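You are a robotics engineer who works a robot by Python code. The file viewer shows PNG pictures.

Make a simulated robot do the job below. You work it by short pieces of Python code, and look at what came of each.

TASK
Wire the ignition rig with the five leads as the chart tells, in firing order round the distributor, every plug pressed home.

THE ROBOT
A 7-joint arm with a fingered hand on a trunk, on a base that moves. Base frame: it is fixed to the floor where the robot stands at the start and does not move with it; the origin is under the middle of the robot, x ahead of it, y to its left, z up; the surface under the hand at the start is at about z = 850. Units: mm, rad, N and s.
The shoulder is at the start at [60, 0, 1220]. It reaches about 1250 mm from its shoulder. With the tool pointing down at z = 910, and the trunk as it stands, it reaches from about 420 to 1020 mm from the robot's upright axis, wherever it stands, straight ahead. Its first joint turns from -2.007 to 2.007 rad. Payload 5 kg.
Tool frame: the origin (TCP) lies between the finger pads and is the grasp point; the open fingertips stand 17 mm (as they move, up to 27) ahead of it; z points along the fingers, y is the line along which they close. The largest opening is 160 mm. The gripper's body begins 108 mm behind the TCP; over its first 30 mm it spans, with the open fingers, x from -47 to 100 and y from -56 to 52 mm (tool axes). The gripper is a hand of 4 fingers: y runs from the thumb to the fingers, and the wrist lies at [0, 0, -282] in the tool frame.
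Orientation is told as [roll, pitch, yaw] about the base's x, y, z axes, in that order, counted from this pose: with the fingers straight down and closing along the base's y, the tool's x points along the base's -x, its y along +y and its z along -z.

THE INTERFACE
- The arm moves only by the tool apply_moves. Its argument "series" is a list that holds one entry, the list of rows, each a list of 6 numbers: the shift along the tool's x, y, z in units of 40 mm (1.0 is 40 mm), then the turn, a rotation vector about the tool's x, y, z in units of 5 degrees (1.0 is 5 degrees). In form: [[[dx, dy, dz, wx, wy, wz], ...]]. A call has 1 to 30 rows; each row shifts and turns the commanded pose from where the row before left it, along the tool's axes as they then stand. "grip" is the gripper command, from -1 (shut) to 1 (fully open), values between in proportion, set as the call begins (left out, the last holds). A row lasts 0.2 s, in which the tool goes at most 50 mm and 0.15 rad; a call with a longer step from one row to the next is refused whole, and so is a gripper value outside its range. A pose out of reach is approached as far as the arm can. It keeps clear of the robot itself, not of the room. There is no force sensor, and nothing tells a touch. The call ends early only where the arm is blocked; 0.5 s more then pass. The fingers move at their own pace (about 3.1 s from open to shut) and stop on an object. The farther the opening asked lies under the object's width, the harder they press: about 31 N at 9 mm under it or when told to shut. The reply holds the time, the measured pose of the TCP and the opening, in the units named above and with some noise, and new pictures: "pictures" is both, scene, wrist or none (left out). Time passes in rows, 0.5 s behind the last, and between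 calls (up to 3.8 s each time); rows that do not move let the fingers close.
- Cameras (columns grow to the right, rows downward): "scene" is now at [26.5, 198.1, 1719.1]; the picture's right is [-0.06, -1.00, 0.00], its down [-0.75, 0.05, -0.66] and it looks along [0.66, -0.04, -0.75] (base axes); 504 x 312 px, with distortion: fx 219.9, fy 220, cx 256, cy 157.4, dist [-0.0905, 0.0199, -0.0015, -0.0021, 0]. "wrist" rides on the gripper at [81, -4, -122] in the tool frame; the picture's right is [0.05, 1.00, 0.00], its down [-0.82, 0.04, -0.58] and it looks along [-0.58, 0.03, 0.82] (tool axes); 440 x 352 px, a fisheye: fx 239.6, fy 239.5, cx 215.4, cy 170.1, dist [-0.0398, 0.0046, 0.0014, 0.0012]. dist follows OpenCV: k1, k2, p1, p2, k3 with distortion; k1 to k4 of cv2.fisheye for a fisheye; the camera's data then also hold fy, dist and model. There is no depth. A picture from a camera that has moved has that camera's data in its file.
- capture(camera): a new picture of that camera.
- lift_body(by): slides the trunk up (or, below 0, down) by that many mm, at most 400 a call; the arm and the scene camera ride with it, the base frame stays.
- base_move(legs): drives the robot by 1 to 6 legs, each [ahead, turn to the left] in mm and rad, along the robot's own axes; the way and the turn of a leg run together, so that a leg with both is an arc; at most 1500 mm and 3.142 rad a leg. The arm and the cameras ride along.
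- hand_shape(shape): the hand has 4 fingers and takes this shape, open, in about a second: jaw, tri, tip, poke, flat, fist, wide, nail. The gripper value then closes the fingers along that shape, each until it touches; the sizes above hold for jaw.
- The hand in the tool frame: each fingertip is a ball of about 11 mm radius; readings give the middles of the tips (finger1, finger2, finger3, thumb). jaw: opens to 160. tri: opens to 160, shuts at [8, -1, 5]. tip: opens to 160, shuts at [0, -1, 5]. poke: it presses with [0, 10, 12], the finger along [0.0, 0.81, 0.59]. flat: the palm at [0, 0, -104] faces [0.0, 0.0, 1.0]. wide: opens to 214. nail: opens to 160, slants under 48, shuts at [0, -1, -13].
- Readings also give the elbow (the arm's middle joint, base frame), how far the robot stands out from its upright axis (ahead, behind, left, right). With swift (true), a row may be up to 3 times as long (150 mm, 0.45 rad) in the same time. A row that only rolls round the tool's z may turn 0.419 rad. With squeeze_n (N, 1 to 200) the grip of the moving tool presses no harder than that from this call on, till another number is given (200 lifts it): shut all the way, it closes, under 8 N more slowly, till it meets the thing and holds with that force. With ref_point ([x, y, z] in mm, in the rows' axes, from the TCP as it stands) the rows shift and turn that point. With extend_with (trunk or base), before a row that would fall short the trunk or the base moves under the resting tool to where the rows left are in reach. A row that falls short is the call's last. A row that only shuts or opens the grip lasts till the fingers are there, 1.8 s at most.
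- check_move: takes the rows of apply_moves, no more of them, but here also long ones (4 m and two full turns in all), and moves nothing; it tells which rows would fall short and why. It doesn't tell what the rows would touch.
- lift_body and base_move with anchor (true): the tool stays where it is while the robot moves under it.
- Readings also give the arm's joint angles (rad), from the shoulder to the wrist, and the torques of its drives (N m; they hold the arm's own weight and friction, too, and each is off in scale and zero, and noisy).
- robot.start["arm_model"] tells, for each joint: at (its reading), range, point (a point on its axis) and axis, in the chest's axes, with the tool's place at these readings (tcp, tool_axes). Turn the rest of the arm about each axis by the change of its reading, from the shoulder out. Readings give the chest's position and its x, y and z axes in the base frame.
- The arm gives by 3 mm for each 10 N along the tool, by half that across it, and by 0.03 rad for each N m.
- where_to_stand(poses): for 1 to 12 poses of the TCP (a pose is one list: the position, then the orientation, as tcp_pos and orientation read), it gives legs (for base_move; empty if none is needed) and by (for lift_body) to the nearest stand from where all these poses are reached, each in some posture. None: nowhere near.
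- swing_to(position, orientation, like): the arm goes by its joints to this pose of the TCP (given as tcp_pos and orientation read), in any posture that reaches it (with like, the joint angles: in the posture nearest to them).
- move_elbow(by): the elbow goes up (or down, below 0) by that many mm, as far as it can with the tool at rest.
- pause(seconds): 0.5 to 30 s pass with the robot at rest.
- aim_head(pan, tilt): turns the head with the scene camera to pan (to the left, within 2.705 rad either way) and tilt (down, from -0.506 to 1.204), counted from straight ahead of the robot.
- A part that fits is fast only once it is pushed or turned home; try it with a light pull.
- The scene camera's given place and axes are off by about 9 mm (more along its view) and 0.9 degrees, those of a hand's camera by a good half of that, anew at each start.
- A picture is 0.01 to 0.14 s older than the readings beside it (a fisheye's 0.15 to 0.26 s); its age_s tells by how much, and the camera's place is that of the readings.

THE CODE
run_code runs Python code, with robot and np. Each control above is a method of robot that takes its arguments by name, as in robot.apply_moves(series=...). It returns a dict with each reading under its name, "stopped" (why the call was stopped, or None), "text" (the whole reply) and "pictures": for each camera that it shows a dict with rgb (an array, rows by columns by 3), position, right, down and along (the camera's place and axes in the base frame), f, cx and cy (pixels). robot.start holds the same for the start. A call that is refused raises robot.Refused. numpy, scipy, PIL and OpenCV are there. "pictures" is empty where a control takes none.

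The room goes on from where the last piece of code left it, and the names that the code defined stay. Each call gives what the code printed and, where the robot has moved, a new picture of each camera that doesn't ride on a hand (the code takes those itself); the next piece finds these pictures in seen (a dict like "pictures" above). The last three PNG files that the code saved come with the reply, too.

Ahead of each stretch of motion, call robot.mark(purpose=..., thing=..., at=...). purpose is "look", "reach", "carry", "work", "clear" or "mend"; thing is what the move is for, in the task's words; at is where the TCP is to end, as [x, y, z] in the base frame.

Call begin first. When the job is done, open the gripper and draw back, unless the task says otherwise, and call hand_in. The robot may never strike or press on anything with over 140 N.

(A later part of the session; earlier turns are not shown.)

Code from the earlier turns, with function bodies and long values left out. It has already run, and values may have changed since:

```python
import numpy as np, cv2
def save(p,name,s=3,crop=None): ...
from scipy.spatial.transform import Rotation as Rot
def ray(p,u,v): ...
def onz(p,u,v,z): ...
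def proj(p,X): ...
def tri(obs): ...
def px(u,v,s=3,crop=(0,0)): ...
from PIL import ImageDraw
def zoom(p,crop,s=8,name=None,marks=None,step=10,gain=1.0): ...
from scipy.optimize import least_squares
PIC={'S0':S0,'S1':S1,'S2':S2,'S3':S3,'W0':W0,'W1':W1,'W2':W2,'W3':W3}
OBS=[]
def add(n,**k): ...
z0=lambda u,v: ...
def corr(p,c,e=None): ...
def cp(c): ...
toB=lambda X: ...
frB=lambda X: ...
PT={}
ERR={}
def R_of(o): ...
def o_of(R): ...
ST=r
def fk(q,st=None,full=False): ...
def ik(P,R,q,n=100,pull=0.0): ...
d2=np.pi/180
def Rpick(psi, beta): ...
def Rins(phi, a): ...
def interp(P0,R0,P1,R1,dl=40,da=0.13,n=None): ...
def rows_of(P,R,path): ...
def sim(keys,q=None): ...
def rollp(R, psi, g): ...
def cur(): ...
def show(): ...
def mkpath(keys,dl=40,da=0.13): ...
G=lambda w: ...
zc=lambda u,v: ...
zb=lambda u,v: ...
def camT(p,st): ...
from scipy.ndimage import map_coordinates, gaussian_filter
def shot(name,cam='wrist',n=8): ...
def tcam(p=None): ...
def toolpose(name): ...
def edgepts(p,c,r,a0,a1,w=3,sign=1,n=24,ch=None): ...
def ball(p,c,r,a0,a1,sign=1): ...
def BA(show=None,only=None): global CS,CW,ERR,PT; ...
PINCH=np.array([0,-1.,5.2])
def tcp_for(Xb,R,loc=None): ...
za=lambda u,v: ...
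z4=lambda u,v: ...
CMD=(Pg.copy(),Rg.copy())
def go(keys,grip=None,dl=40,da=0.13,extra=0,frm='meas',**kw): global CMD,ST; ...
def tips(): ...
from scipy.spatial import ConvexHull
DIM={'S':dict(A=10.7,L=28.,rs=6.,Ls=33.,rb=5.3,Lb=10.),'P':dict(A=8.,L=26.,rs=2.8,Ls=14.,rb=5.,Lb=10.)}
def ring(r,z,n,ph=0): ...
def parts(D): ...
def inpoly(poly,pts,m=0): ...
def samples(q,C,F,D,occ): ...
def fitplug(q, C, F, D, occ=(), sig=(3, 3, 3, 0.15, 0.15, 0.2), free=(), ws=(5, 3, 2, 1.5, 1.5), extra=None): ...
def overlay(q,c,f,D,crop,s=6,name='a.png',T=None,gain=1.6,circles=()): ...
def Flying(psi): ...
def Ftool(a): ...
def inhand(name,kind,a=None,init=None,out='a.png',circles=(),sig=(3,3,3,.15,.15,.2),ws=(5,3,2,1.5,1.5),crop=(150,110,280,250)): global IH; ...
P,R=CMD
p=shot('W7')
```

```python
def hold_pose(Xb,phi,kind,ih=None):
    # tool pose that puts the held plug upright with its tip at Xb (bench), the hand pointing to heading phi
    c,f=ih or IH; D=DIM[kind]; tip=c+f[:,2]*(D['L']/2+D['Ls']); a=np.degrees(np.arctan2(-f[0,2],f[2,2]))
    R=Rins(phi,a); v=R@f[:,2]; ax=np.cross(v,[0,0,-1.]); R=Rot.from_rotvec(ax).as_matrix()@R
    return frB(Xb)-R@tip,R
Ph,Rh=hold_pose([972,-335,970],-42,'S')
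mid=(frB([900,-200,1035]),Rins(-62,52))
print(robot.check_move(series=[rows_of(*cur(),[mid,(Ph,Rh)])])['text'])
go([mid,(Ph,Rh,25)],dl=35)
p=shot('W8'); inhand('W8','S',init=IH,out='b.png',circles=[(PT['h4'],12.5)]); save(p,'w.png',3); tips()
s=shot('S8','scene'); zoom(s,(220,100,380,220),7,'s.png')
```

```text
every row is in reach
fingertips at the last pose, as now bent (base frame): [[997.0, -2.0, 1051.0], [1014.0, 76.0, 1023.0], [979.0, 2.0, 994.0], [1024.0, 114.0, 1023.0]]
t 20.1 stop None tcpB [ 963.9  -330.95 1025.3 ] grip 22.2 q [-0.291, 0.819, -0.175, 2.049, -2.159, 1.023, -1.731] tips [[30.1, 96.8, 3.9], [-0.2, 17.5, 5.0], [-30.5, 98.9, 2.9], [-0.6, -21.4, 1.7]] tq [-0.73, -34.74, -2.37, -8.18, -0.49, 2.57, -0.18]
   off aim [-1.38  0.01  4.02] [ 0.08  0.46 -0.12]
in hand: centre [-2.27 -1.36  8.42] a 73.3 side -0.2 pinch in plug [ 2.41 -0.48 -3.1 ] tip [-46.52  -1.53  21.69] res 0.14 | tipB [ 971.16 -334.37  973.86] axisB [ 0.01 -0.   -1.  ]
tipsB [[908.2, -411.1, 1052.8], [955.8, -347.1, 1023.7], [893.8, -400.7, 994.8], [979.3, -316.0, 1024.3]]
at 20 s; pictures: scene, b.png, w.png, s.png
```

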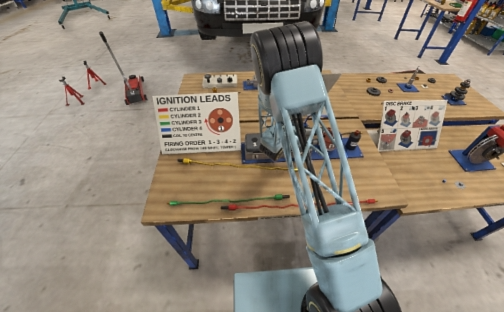

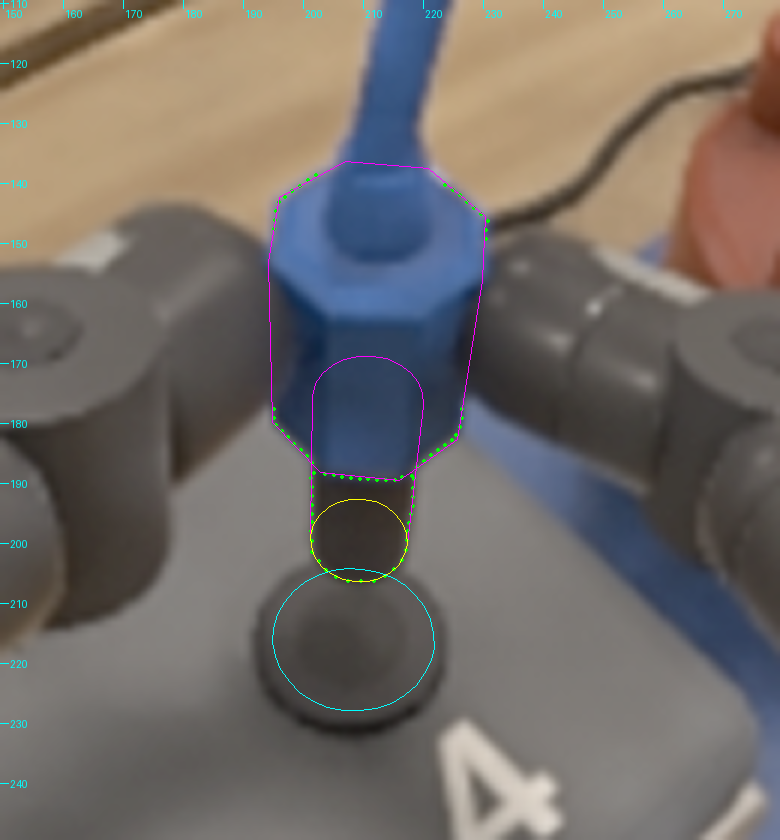

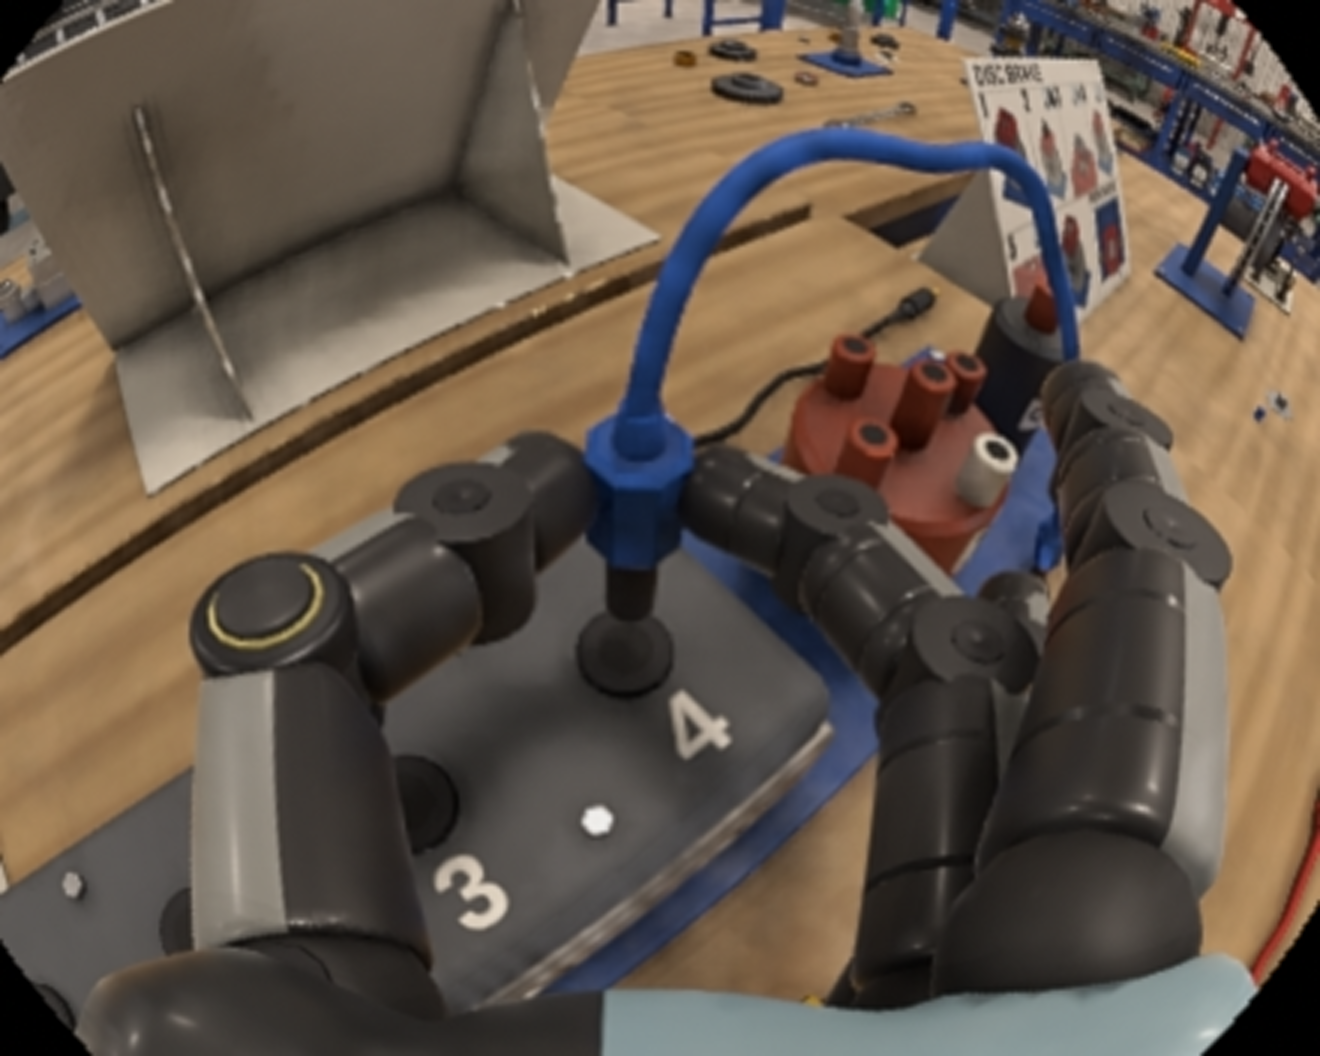

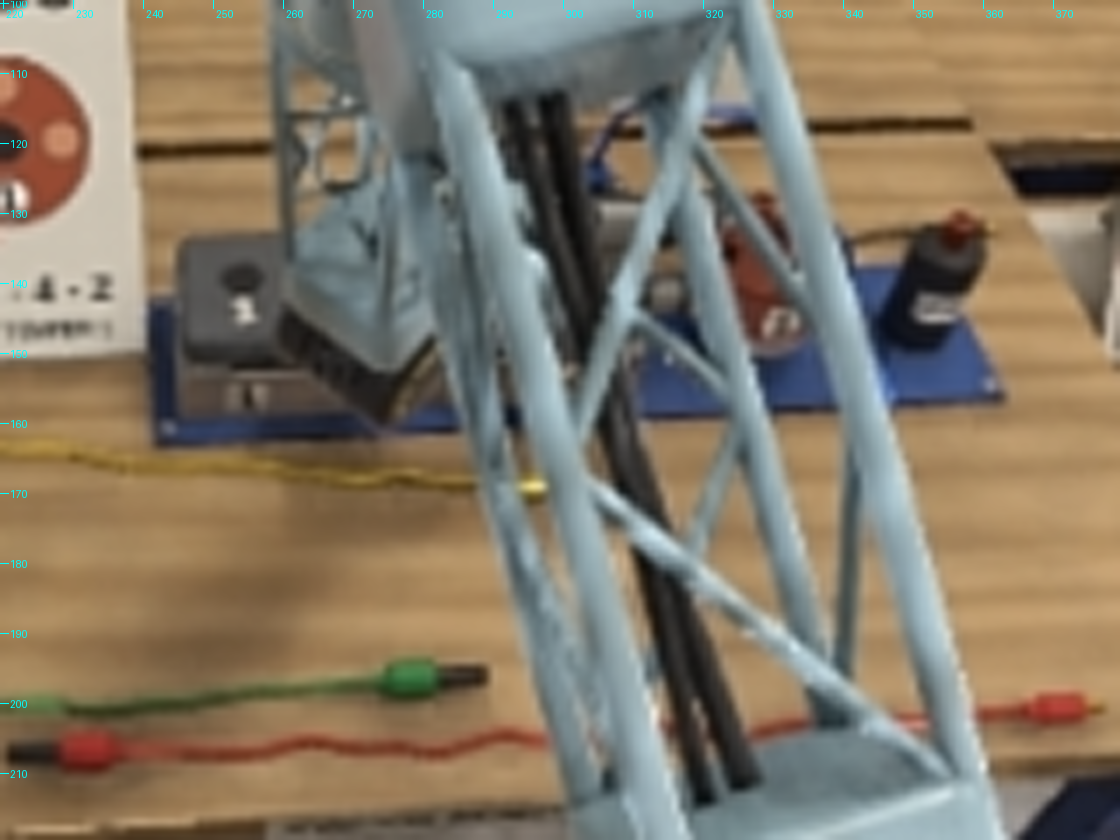

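```python
zoom(PIC['W8'],(250,85,370,205),9,'a.png',gain=1.5)
zoom(PIC['W8'],(120,185,250,315),8,'b.png',gain=2.0)
zoom(PIC['W7'],(15,0,155,135),8,'c.png',gain=2.0)
```

```text
at 20 s; pictures: a.png, b.png, c.png
```

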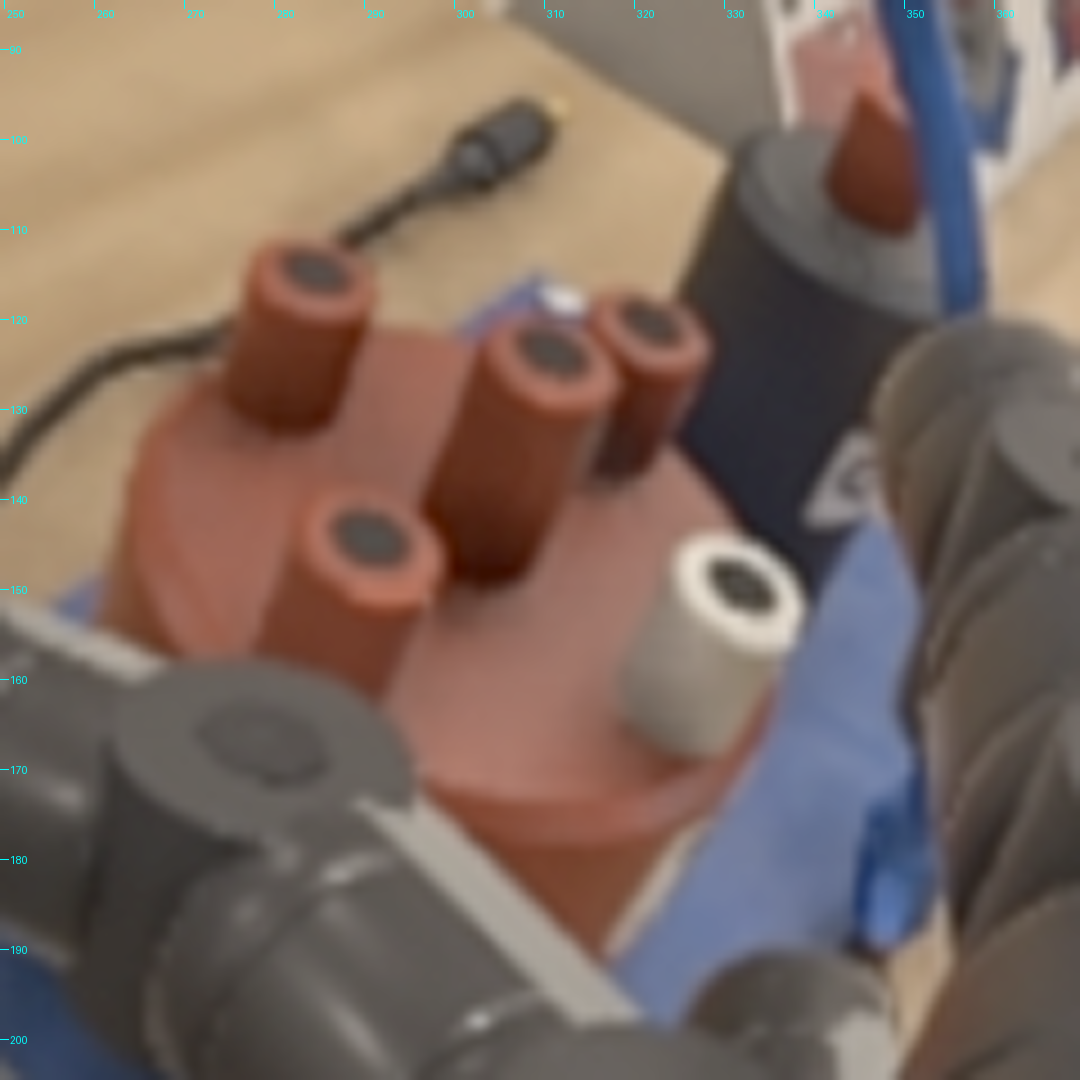

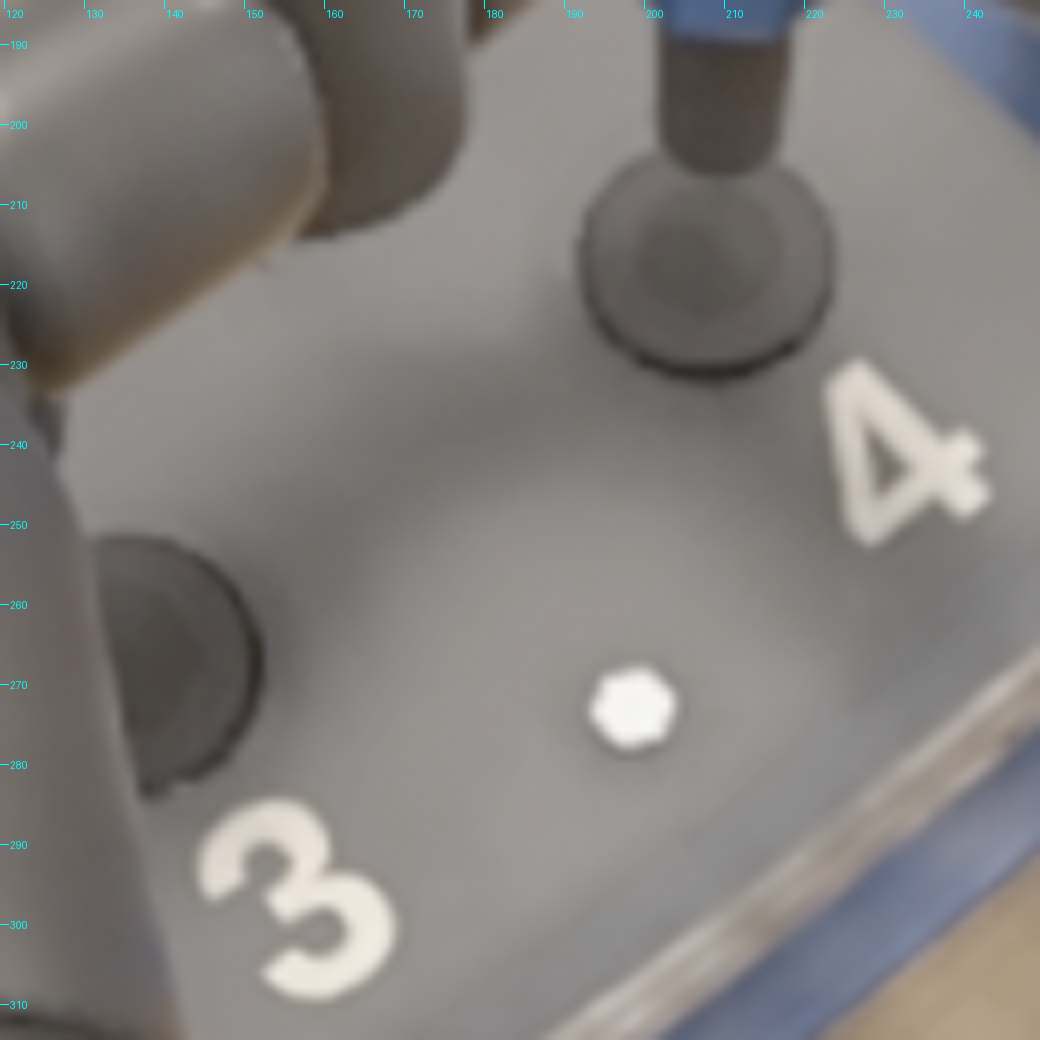

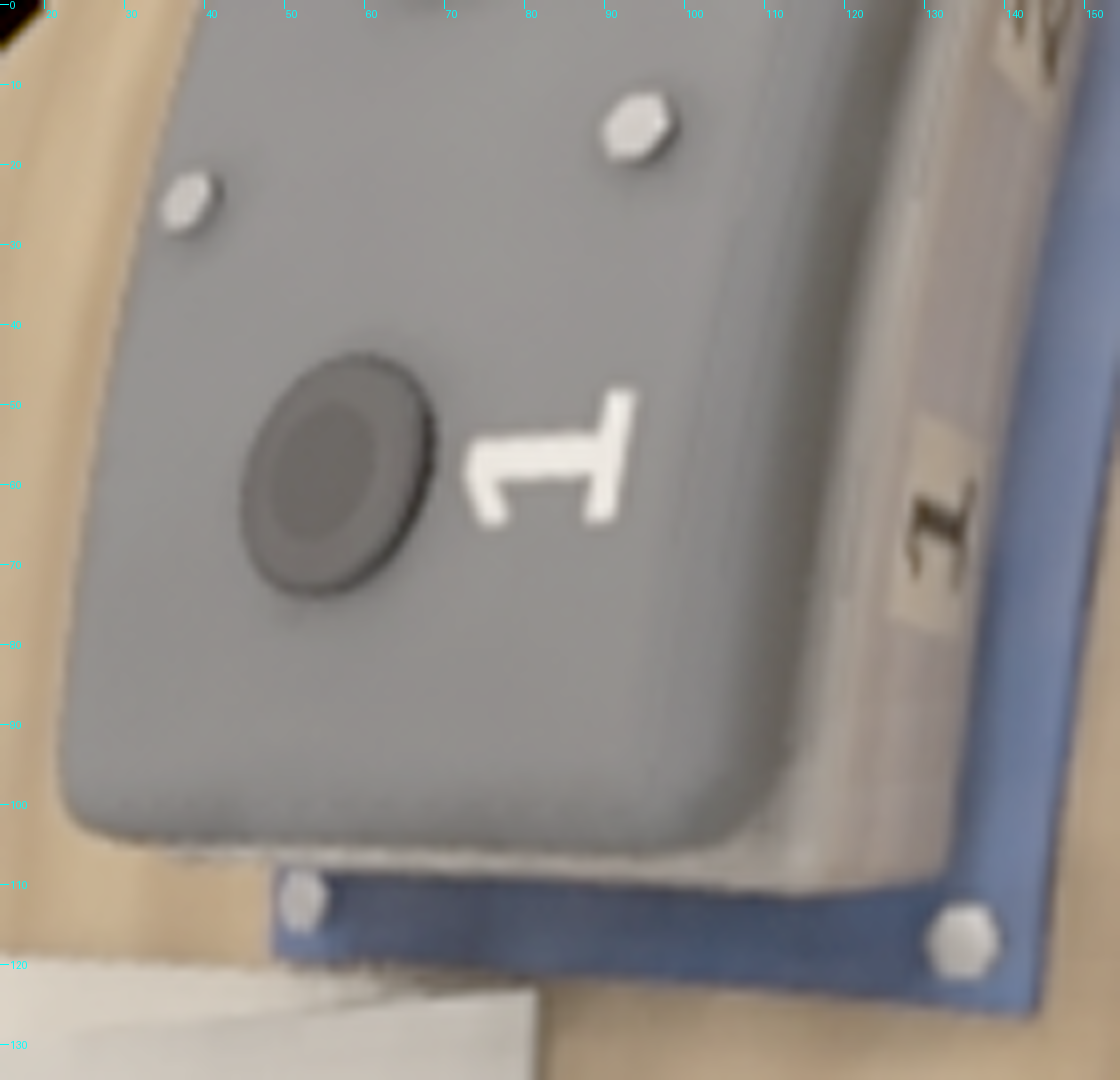

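```python
za=lambda u,v:px(u,v,9,(250,85)); zb=lambda u,v:px(u,v,8,(120,185)); zc=lambda u,v:px(u,v,8,(15,0))
add('tB',W8=za(314,270));add('tc',W8=za(551,352));add('tR',W8=za(650,322));add('tL',W8=za(370,537));add('t1',W8=za(740,586))
add('h4',W8=zb(707,258));add('b3',W8=zb(633,706));add('b5',W8=px(72,884))
add('h1',W7=zc(324,470));add('b1',W7=zc(636,126));add('b4',W7=zc(186,203));add('scrFL',W7=zc(963,941));add('gS',W7=px(661,67,2));add('gP',W7=px(521,637,2))
add('kR',W8=za(505,143)); add('kR',W1=px(447,777,8,(175,140)))
OBS[:]=[o for o in OBS if not (o[0] in('tB','tc','tR','t1') and o[1][0]=='S')]
BA(show=['h1','h2','h3','h4','b3','b5','t1','tB','tL','tR','tc','kR','coil','gS','gP','yP'])
q=cp('W8')
for n in ['h4','tL','tB']: print(n,np.linalg.norm(PT[n]-q['position'])/240)
inhand('W8','S',init=IH,out='b.png',circles=[(PT['h4'],14.5),(PT['h4'],8.5)])
```

```text
cost 294.2 332 CW [ 1.41 -4.5  -1.89] [-8.57 -2.27 -5.44] sd [0.44 0.37 0.51] [1.7  1.74 1.62] tipres [ 0.08  1.19  0.12  0.01 -0.9  -0.22  0.1  -0.93 -1.    0.5 ]
b3 bench [ 934.35 -293.3   945.66] [0.96 0.66 1.86] [0.3, 0.1, 0.2]
b5 bench [ 963.5  -186.65 1019.98] [0.85 0.89 1.92] [23.9, 10.5, 0.6]
coil bench [ 973.85 -625.68  968.43] [6.25 3.   5.55] [0.0, 0.5, 0.3]
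gP bench [683.66 283.96 858.8 ] [0.79 0.9  1.15] [0.2, 0.5, 0.1, 0.6, 0.3, 0.8, 0.7]
gS bench [ 684.44 -182.12  861.92] [0.75 0.86 1.33] [0.4, 0.4, 0.4, 0.2, 1.2, 0.4, 0.8]
h1 bench [970.28 -92.16 945.76] [1.26 0.7  1.6 ] [0.1, 0.2, 0.1, 0.3, 0.7, 0.5, 0.5, 0.7]
h2 bench [ 970.19 -172.41  945.19] [1.29 0.77 1.63] [0.4, 0.3, 0.4, 0.4, 0.2, 0.2]
h3 bench [ 969.07 -251.9   946.91] [1.63 0.81 2.05] [0.2, 0.2, 0.1, 0.5, 0.2, 0.3]
h4 bench [ 969.44 -332.33  945.77] [1.33 0.72 2.01] [0.3, 0.2, 0.3, 0.2, 0.3, 0.2]
kR bench [1080.27 -710.9   856.55] [4.87 3.86 4.28] [0.1, 0.2]
t1 bench [ 934.16 -481.24  967.21] [1.49 1.55 2.16] [0.1, 0.0]
tB bench [1006.06 -481.75  966.77] [2.17 1.55 2.26] [0.1, 0.7, 0.2]
tL bench [ 969.81 -445.43  967.79] [1.68 1.33 2.1 ] [0.1, 0.3, 0.2]
tR bench [ 969.9  -517.15  967.47] [1.89 1.76 2.23] [0.0, 0.0]
tc bench [ 969.94 -481.15  979.29] [1.76 1.54 2.12] [0.2, 0.1]
yP bench [ 833.92 -300.77  863.36] [1.24 0.86 2.35] [0.6, 0.6, 0.3, 0.2, 0.3]
h4 0.896763466613421
tL 1.0697976453264222
tB 1.2298509647191485
in hand: centre [-2.36 -1.24  8.45] a 73.3 side -0.2 pinch in plug [ 2.42 -0.37 -3.19] tip [-46.61  -1.38  21.73] res 0.12 | tipB [ 971.32 -335.03  970.84] axisB [ 0.01 -0.   -1.  ]
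at 20 s; pictures: b.png
```

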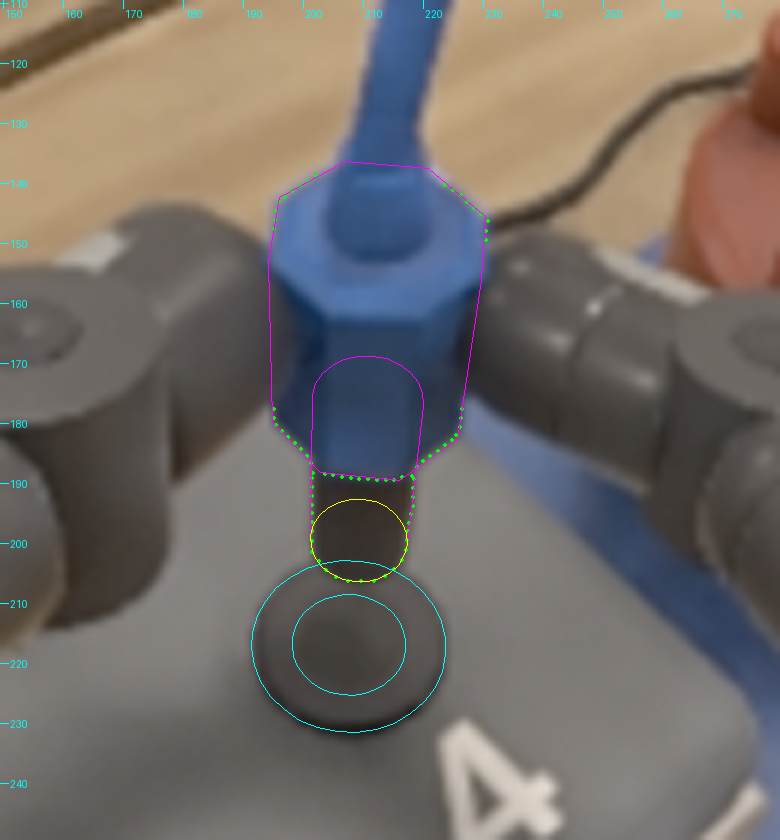

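```python
OBS[:]=[o for o in OBS if not (o[0]=='b5' and o[1]=='W8')]; del PT['b5']
BA(show=['h1','h2','h3','h4','b1','b3','b4','b5','t1','tB','tL','tR','tc','kR','coil','gS','gP','yP','bS','rS'])
print({k:ERR[k][:3].round(1).tolist() for k in ERR})
print(proj(cp('W8'),[PT['b5'],PT['b4'],PT['h2'],PT['h3']])*3)
inhand('W8','S',init=IH,out='b.png',circles=[(PT['h4'],14.5),(PT['h4'],8.5)])
print(toB(PIC['W8']['pos_given']-PIC['W8']['position']))
```

```text
cost 83.2 330 CW [ 1.4  -4.86 -2.2 ] [-10.22  -2.51  -4.8 ] sd [0.45 0.37 0.52] [1.61 1.74 1.6 ] tipres [ 0.06  1.31  0.3   0.23 -1.03 -0.16  0.37 -0.67 -1.15  0.65]
b1 bench [ 936.07 -133.05  944.47] [1.12 0.63 1.59] [0.1, 0.3, 0.2]
b3 bench [ 934.65 -293.39  945.56] [0.93 0.65 1.74] [0.4, 0.2, 0.2]
b4 bench [1008.08 -132.4   945.03] [1.5  0.73 1.67] [0.3, 0.2, 0.2]
b5 bench [1007.74 -213.17  944.72] [1.78 0.94 2.15] [0.2, 0.2]
bS bench [782.71  80.66 861.45] [0.63 0.81 0.99] [0.5, 0.7, 0.7, 0.7, 1.0, 0.2, 1.0]
coil bench [ 974.65 -627.61  967.93] [6.22 2.99 5.54] [0.1, 0.5, 0.3]
gP bench [683.82 284.18 858.88] [0.78 0.9  1.12] [0.3, 0.5, 0.2, 0.6, 0.3, 0.7, 0.6]
gS bench [ 684.44 -182.53  861.42] [0.74 0.86 1.32] [0.4, 0.4, 0.4, 0.2, 1.1, 0.3, 0.8]
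h1 bench [971.45 -92.77 944.67] [1.24 0.7  1.57] [0.1, 0.2, 0.0, 0.3, 0.6, 0.5, 0.4, 0.7]
h2 bench [ 971.33 -173.33  944.16] [1.29 0.76 1.6 ] [0.4, 0.2, 0.4, 0.3, 0.1, 0.3]
h3 bench [ 970.39 -253.07  945.61] [1.63 0.79 2.01] [0.2, 0.2, 0.1, 0.5, 0.1, 0.3]
h4 bench [ 970.58 -333.28  944.58] [1.31 0.7  1.92] [0.3, 0.3, 0.3, 0.1, 0.1, 0.1]
kR bench [1080.35 -712.01  857.19] [4.91 3.88 4.21] [0.1, 0.2]
rS bench [647.66  23.65 860.38] [0.74 0.67 0.91] [0.4, 0.8, 0.2, 0.4, 0.3, 0.3]
t1 bench [ 933.93 -481.88  968.55] [1.44 1.51 1.82] [0.0, 0.0]
tB bench [1006.51 -482.99  967.38] [2.15 1.52 2.05] [0.1, 1.0, 0.4]
tL bench [ 970.2  -446.74  968.16] [1.65 1.3  1.85] [0.1, 0.2, 0.0]
tR bench [ 969.76 -517.82  968.78] [1.85 1.73 1.93] [0.1, 0.1]
tc bench [ 969.94 -482.    980.47] [1.72 1.5  1.81] [0.0, 0.0]
yP bench [ 834.8  -302.08  861.7 ] [1.24 0.85 2.33] [0.6, 0.7, 0.3, 0.2, 0.2]
{'S0': [-0.1, 0.0, 0.0], 'S1': [0.3, -0.3, -0.3], 'S2': [-0.0, -0.3, 0.1], 'S3': [-0.2, -0.0, 0.2], 'W0': [-0.3, 1.0, -0.4], 'W1': [-4.4, 2.8, -0.1], 'W2': [-0.3, 1.6, 0.0], 'W3': [0.3, -0.3, 0.4], 'W4': [0.6, -0.9, 0.2], 'W7': [0.3, -0.5, 0.4], 'W8': [0.1, -0.2, -0.6]}
[[243.66 770.49]
 [ 71.39 881.16]
 [200.95 930.71]
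 [405.71 801.62]]
in hand: centre [-2.14 -1.31  8.3 ] a 73.4 side -0.2 pinch in plug [ 2.34 -0.43 -2.94] tip [-46.42  -1.47  21.49] res 0.12 | tipB [ 971.04 -334.52  973.4 ] axisB [ 0.01  0.   -1.  ]
[ 0.39  0.39 -0.51]
at 20 s; pictures: b.png
```

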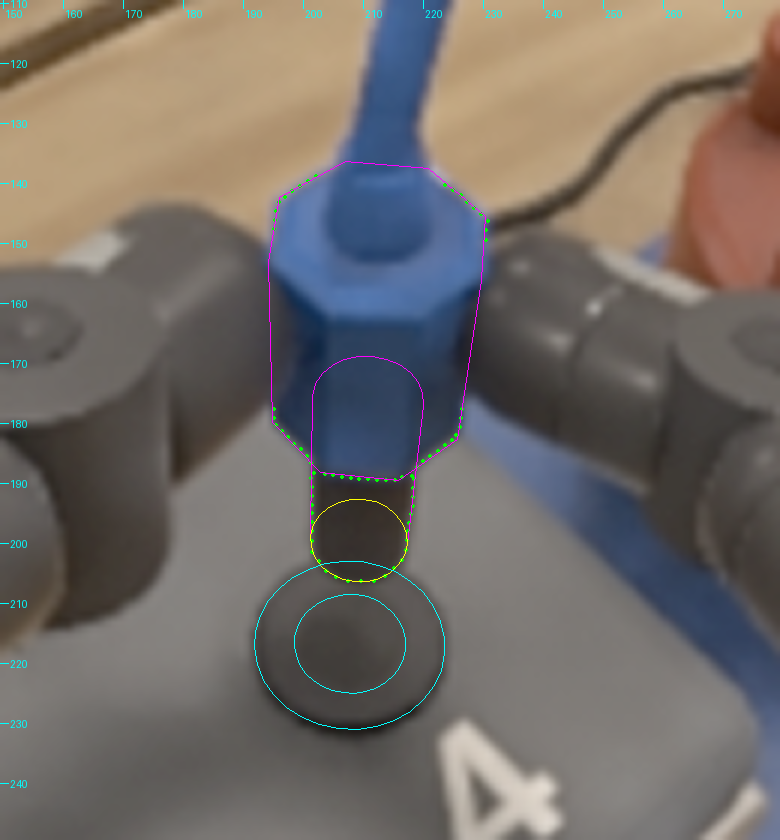

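```python
def tipnow(name,kind):
    c,f=IH; D=DIM[kind]; P,R=toolpose(name); return P+R@(c+f[:,2]*(D['L']/2+D['Ls'])),R@f[:,2]
def shift(d,dl=10,**kw):
    P,R=CMD; go([(P+np.array(d,float),R,dl)],frm='cmd',**kw)
def steer(name,kind,X,dl=10,rot=True,**kw):
    t,ax=tipnow(name,kind); P,R=CMD; Pm,_=toolpose(name)
    Q=Rot.from_rotvec(np.cross(ax,[0,0,-1.])*(1 if rot else 0)).as_matrix()
    go([(P+(X-t)+(t-Pm)-Q@(t-Pm),Q@R,dl)],frm='cmd',**kw)
steer('W8','S',PT['h4']+[0,0,4])
p=shot('W9'); inhand('W9','S',init=IH,out='b.png',circles=[(PT['h4'],14.5),(PT['h4'],8.5)]); tips()
zoom(p,(170,160,250,240),10,'a.png',gain=2.2)
```

```text
t 21.3 stop None tcpB [ 963.16 -329.19  999.  ] grip 22.2 q [-0.293, 0.864, -0.171, 2.035, -2.162, 1.031, -1.707] tips [[30.1, 96.8, 3.9], [0.0, 15.6, 5.3], [-30.5, 98.9, 2.9], [-0.6, -21.4, 1.7]] tq [0.36, -34.91, -2.94, -7.4, -0.32, 2.57, -0.17]
   off aim [-2.23  0.51  2.46] [0.12 0.41 0.1 ]
in hand: centre [-2.63 -1.35  9.22] a 75.5 side -0.3 pinch in plug [ 3.23 -0.35 -3.56] tip [-47.35  -1.56  20.83] res 0.21 | tipB [ 968.67 -332.59  947.8 ] axisB [-0.02  0.02 -1.  ]
tipsB [[907.6, -409.4, 1026.8], [956.5, -344.2, 997.5], [892.7, -398.9, 968.9], [978.5, -314.2, 997.9]]
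at 21 s; pictures: scene, b.png, a.png
```

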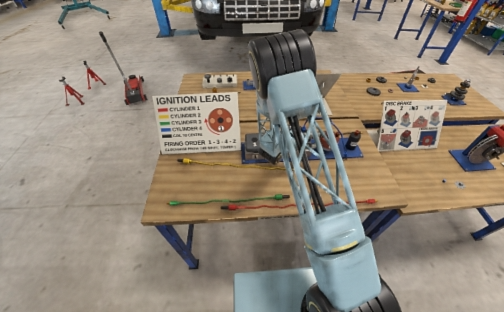

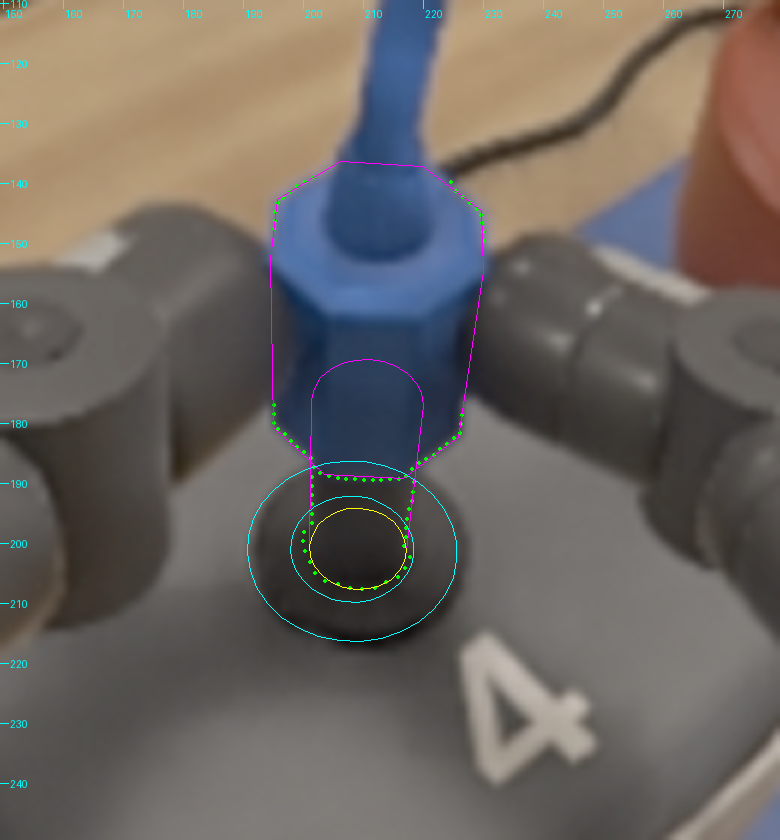

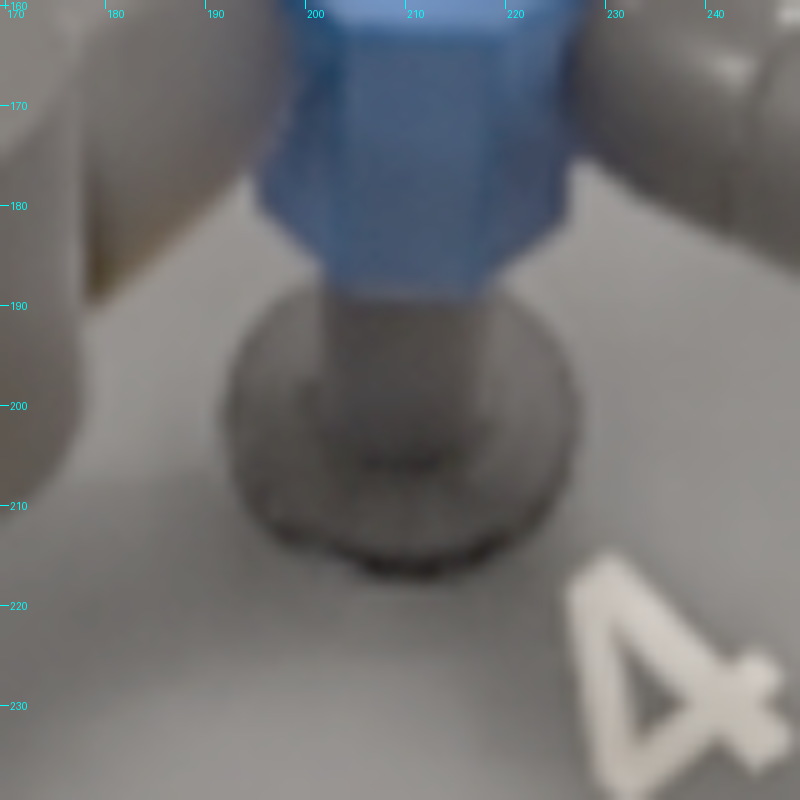

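```python
inhand('W8','S',init=IH,out='b.png'); IH0=IH
robot.mark(purpose='work',thing='press blue plug into cylinder 4',at=[float(v) for v in cur()[0]-[0,0,36]])
shift([0,0,-16],dl=6)
p=shot('W10'); zoom(p,(150,120,280,240),7,'a.png',gain=2.0); print(toB(tipnow('W10','S')[0]))
```

```text
in hand: centre [-2.14 -1.31  8.31] a 73.4 side -0.2 pinch in plug [ 2.36 -0.43 -2.94] tip [-46.41  -1.47  21.5 ] res 0.13 | tipB [ 971.04 -334.53  973.39] axisB [ 0.01  0.   -1.  ]
t 22.4 stop None tcpB [ 963.9  -328.76  987.1 ] grip 22.2 q [-0.284, 0.89, -0.161, 2.025, -2.168, 1.049, -1.693] tips [[30.1, 96.8, 3.9], [-0.5, 16.9, 5.0], [-30.5, 98.9, 2.9], [-0.6, -21.4, 1.7]] tq [0.95, -31.55, -1.67, -5.64, -0.3, 1.02, -0.34]
   off aim [-1.49  0.95  6.56] [0.14 0.58 0.23]
[ 971.05 -332.92  936.75]
at 22 s; pictures: scene, b.png, a.png
```

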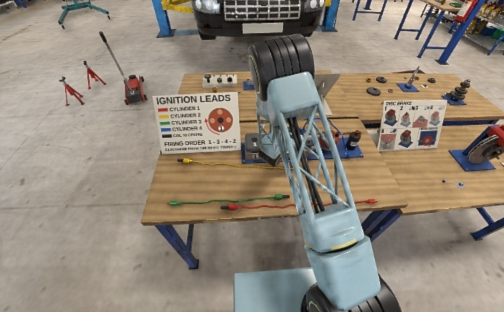

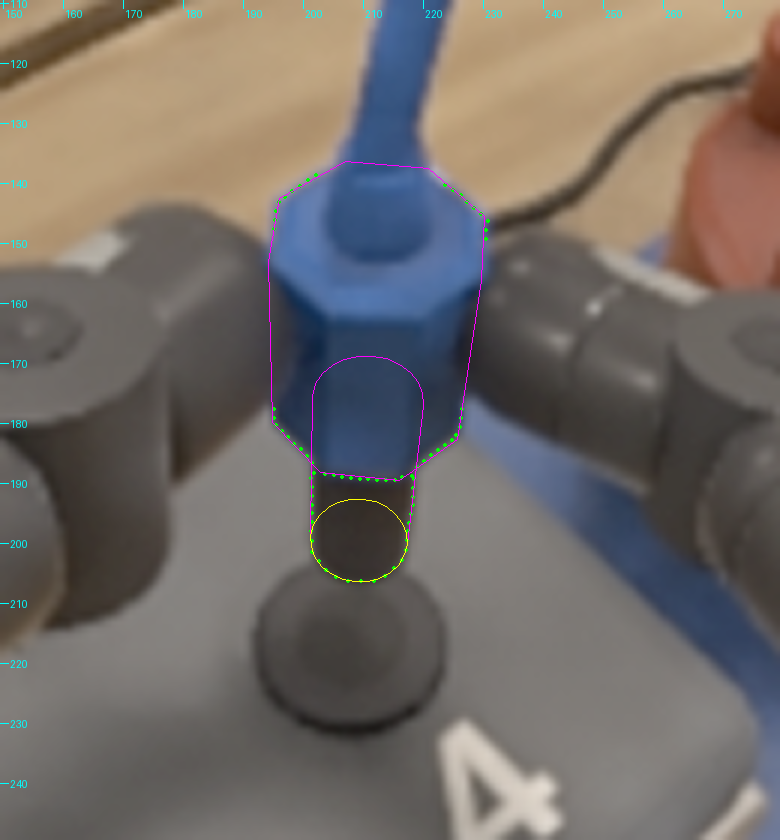

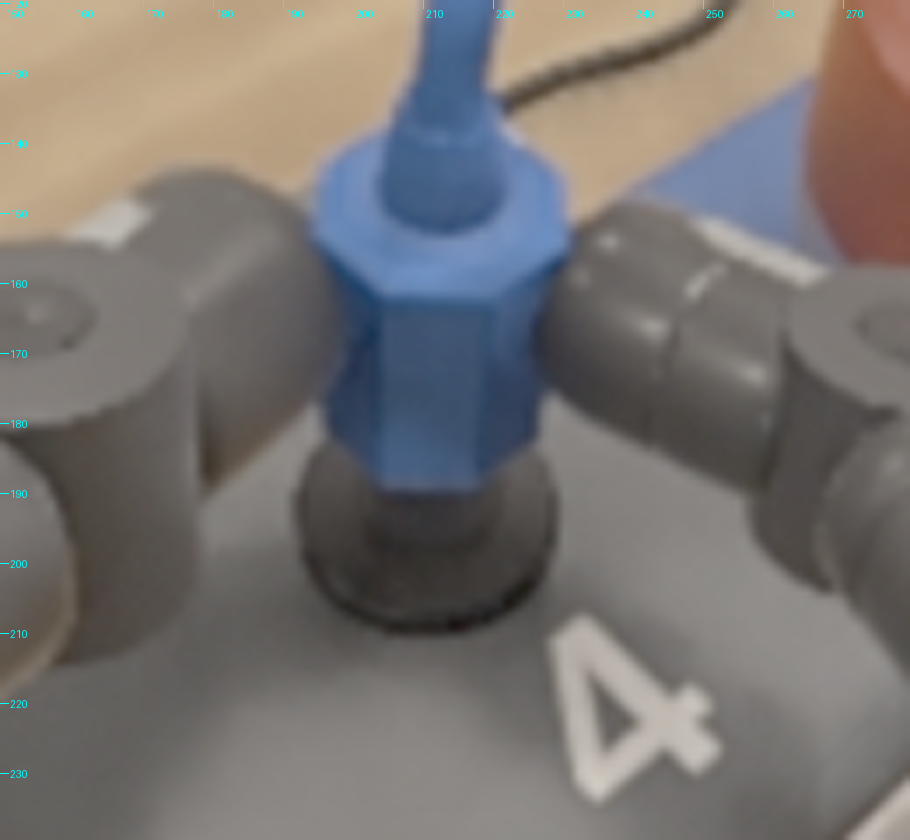

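```python
shift([0,0,-22],dl=5)
p=shot('W11'); zoom(p,(150,120,280,240),7,'a.png',gain=2.0); print(toB(tipnow('W11','S')[0]))
```

```text
t 23.8 stop None tcpB [ 963.33 -327.84  967.9 ] grip 22.2 q [-0.288, 0.93, -0.161, 2.011, -2.171, 1.063, -1.67] tips [[30.1, 96.8, 3.9], [-0.5, 16.9, 5.0], [-30.5, 98.9, 2.9], [-0.6, -21.4, 1.7]] tq [-0.04, -27.03, -0.78, -3.17, -0.28, -1.71, -0.2]
   off aim [-2.06  1.86  9.36] [0.07 0.81 0.16]
[ 969.9  -332.28  917.28]
at 24 s; pictures: scene, a.png
```

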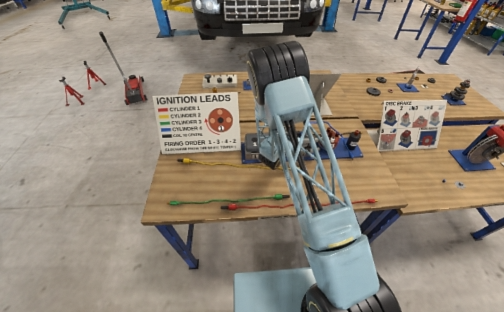

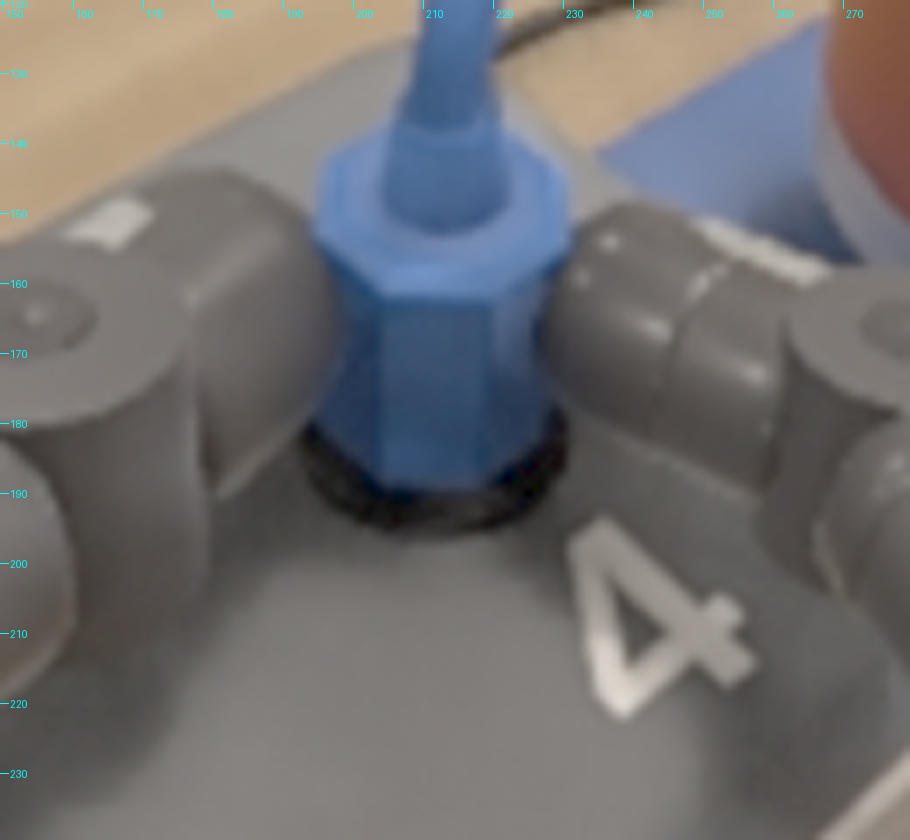

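```python
def force(tq0,st=None):
    st=st or ST; p,Rr,pts,axs=fk(st['joint angles'],st,full=True); J=np.cross(axs,p-pts)/1000
    dt=np.array(st['joint torques'])-np.array(tq0); w=1/np.array([1,1.2,.8,.8,.3,.3,.2])
    return toB(-np.linalg.lstsq(J*w[:,None],dt*w,rcond=None)[0])
TQ0=[0.36,-34.91,-2.94,-7.4,-0.32,2.57,-0.17]; print(force(TQ0))
shift([0,0,-10],dl=4)
p=shot('W12'); zoom(p,(150,120,280,240),7,'a.png',gain=2.0); print(toB(tipnow('W12','S')[0]),force(TQ0))
```

```text
[-1.69  0.62 14.82]
t 24.7 stop None tcpB [ 962.68 -328.31  962.  ] grip 22.4 q [-0.288, 0.944, -0.162, 2.005, -2.175, 1.073, -1.656] tips [[30.1, 96.8, 3.9], [-0.4, 17.4, 4.3], [-30.5, 98.9, 2.9], [0.1, -20.6, 1.7]] tq [2.29, -19.41, 1.18, 0.83, 0.18, -5.39, -0.21]
   off aim [-2.71  1.39 13.46] [0.2  1.16 0.3 ]
[ 969.71 -332.45  912.15] [-2.88  3.1  28.37]
at 25 s; pictures: scene, a.png
```

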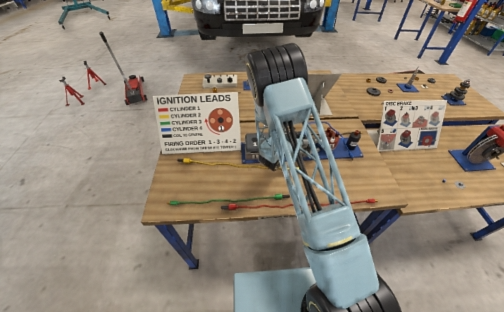

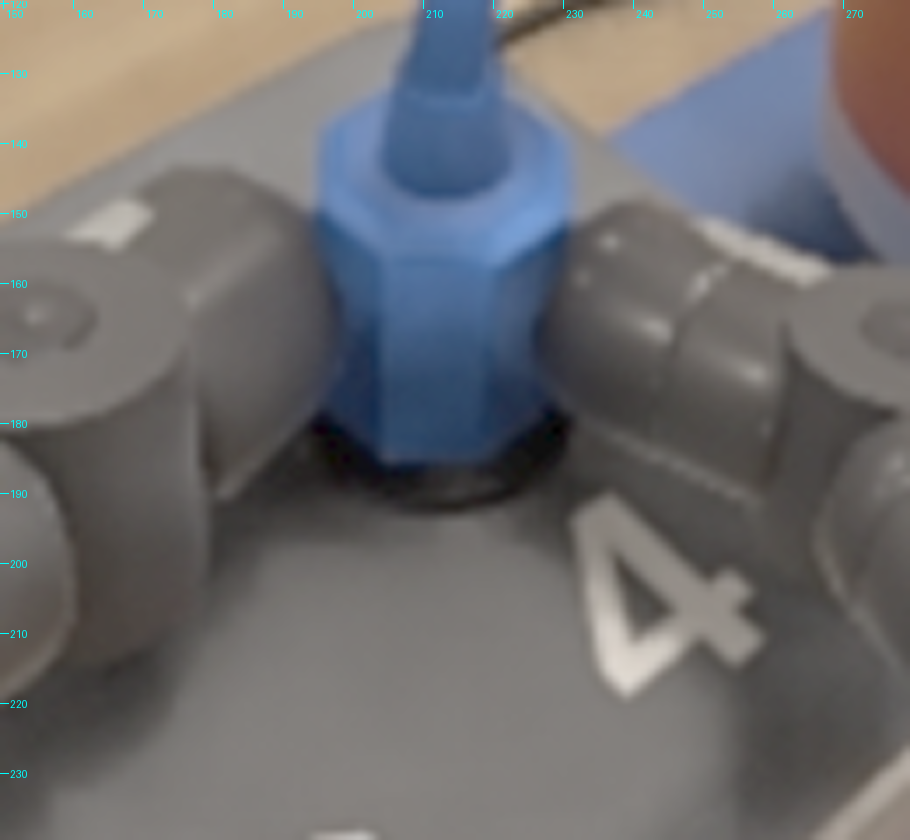

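```python
def fitdisc(name,X,r,a0=0,a1=180,fixr=True,w=2.5,sign=1):
    q=cp(name); g=gaussian_filter(q['rgb'].astype(float).mean(2),0.5); X=np.array(X,float); x=np.array([0,0,0.])
    for it in range(3):
        c=X+[x[0],x[1],0]; V=ring(r+x[2],0,72); U=proj(q,c+V); u0=proj(q,c)[0]; ang=np.degrees(np.arctan2(*(U-u0).T[::-1]))
        m=((ang-a0)%360)<=(a1-a0); N=(U-u0)/np.linalg.norm(U-u0,axis=1)[:,None]; T=[]
        for u,n in zip(U[m],N[m]):
            s=np.arange(-w,w,.1); v=map_coordinates(g,[u[1]+s*n[1],u[0]+s*n[0]],order=3); T.append(u+n*s[np.argmax(sign*np.gradient(v))])
        T=np.array(T)
        f=lambda x:np.r_[((proj(q,X+[x[0],x[1],0]+ring(r+x[2],0,72)[m])-T)*N[m]).sum(1),x[2]*(100 if fixr else .01)]
        s=least_squares(f,x,loss='soft_l1',f_scale=.3); x=s.x
    return X+[x[0],x[1],0],r+x[2],np.abs(s.fun).mean()
for n,a in [('W8',(-50,230)),('W9',(-40,220)),('W10',(-10,190)),('W11',(15,165)),('W12',(15,165))]:
    c,r_,e=fitdisc(n,PT['h4']-[0,0,1],14.5,*a,fixr=n not in('W8','W9','W10')); print(n,toB(c),round(r_,2),round(e,2))
for n in ['W10','W11','W12']:
    q=cp(n); c,r_,e=fitdisc(n,PT['h4']-[0,0,1],14.6,15,165)
    g=q['rgb'][175:200,207:214].astype(float).mean(1); b=g[:,2]-g[:,0]; k=np.argmin(np.gradient(b)); d=-np.gradient(b)[k-1:k+2]; v=175+k+(d[2]-d[0])/(2*(2*d[1]-d[0]-d[2]))
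    o,dd=ray(q,210.5,v); h=dd[:2]/np.linalg.norm(dd[:2]); t=((c[:2]-o[:2])@h-10.7)/np.linalg.norm(dd[:2]); print(n,v,'body bottom z',(o+t*dd)[2],'rim',c[2]+1)
zoom(PIC['W11'],(185,165,240,205),16,'a.png',gain=3.0);zoom(PIC['W12'],(185,165,240,205),16,'b.png',gain=3.0)
```

```text
W8 [ 970.73 -333.38  943.58] 15.37 0.2
W9 [ 969.98 -334.25  943.58] 15.32 0.29
W10 [ 971.63 -334.16  943.58] 15.19 0.16
W11 [ 970.03 -333.11  943.58] 14.5 0.16
W12 [ 969.29 -333.08  943.58] 14.5 0.35
W10 189.03571428571428 body bottom z 967.8244605702114 rim 944.5773021989569
W11 188.70454545454547 body bottom z 948.2934281649196 rim 944.5773021989569
W12 185.37179487179486 body bottom z 947.530132214711 rim 944.5773021989569
at 25 s; pictures: a.png, b.png
```

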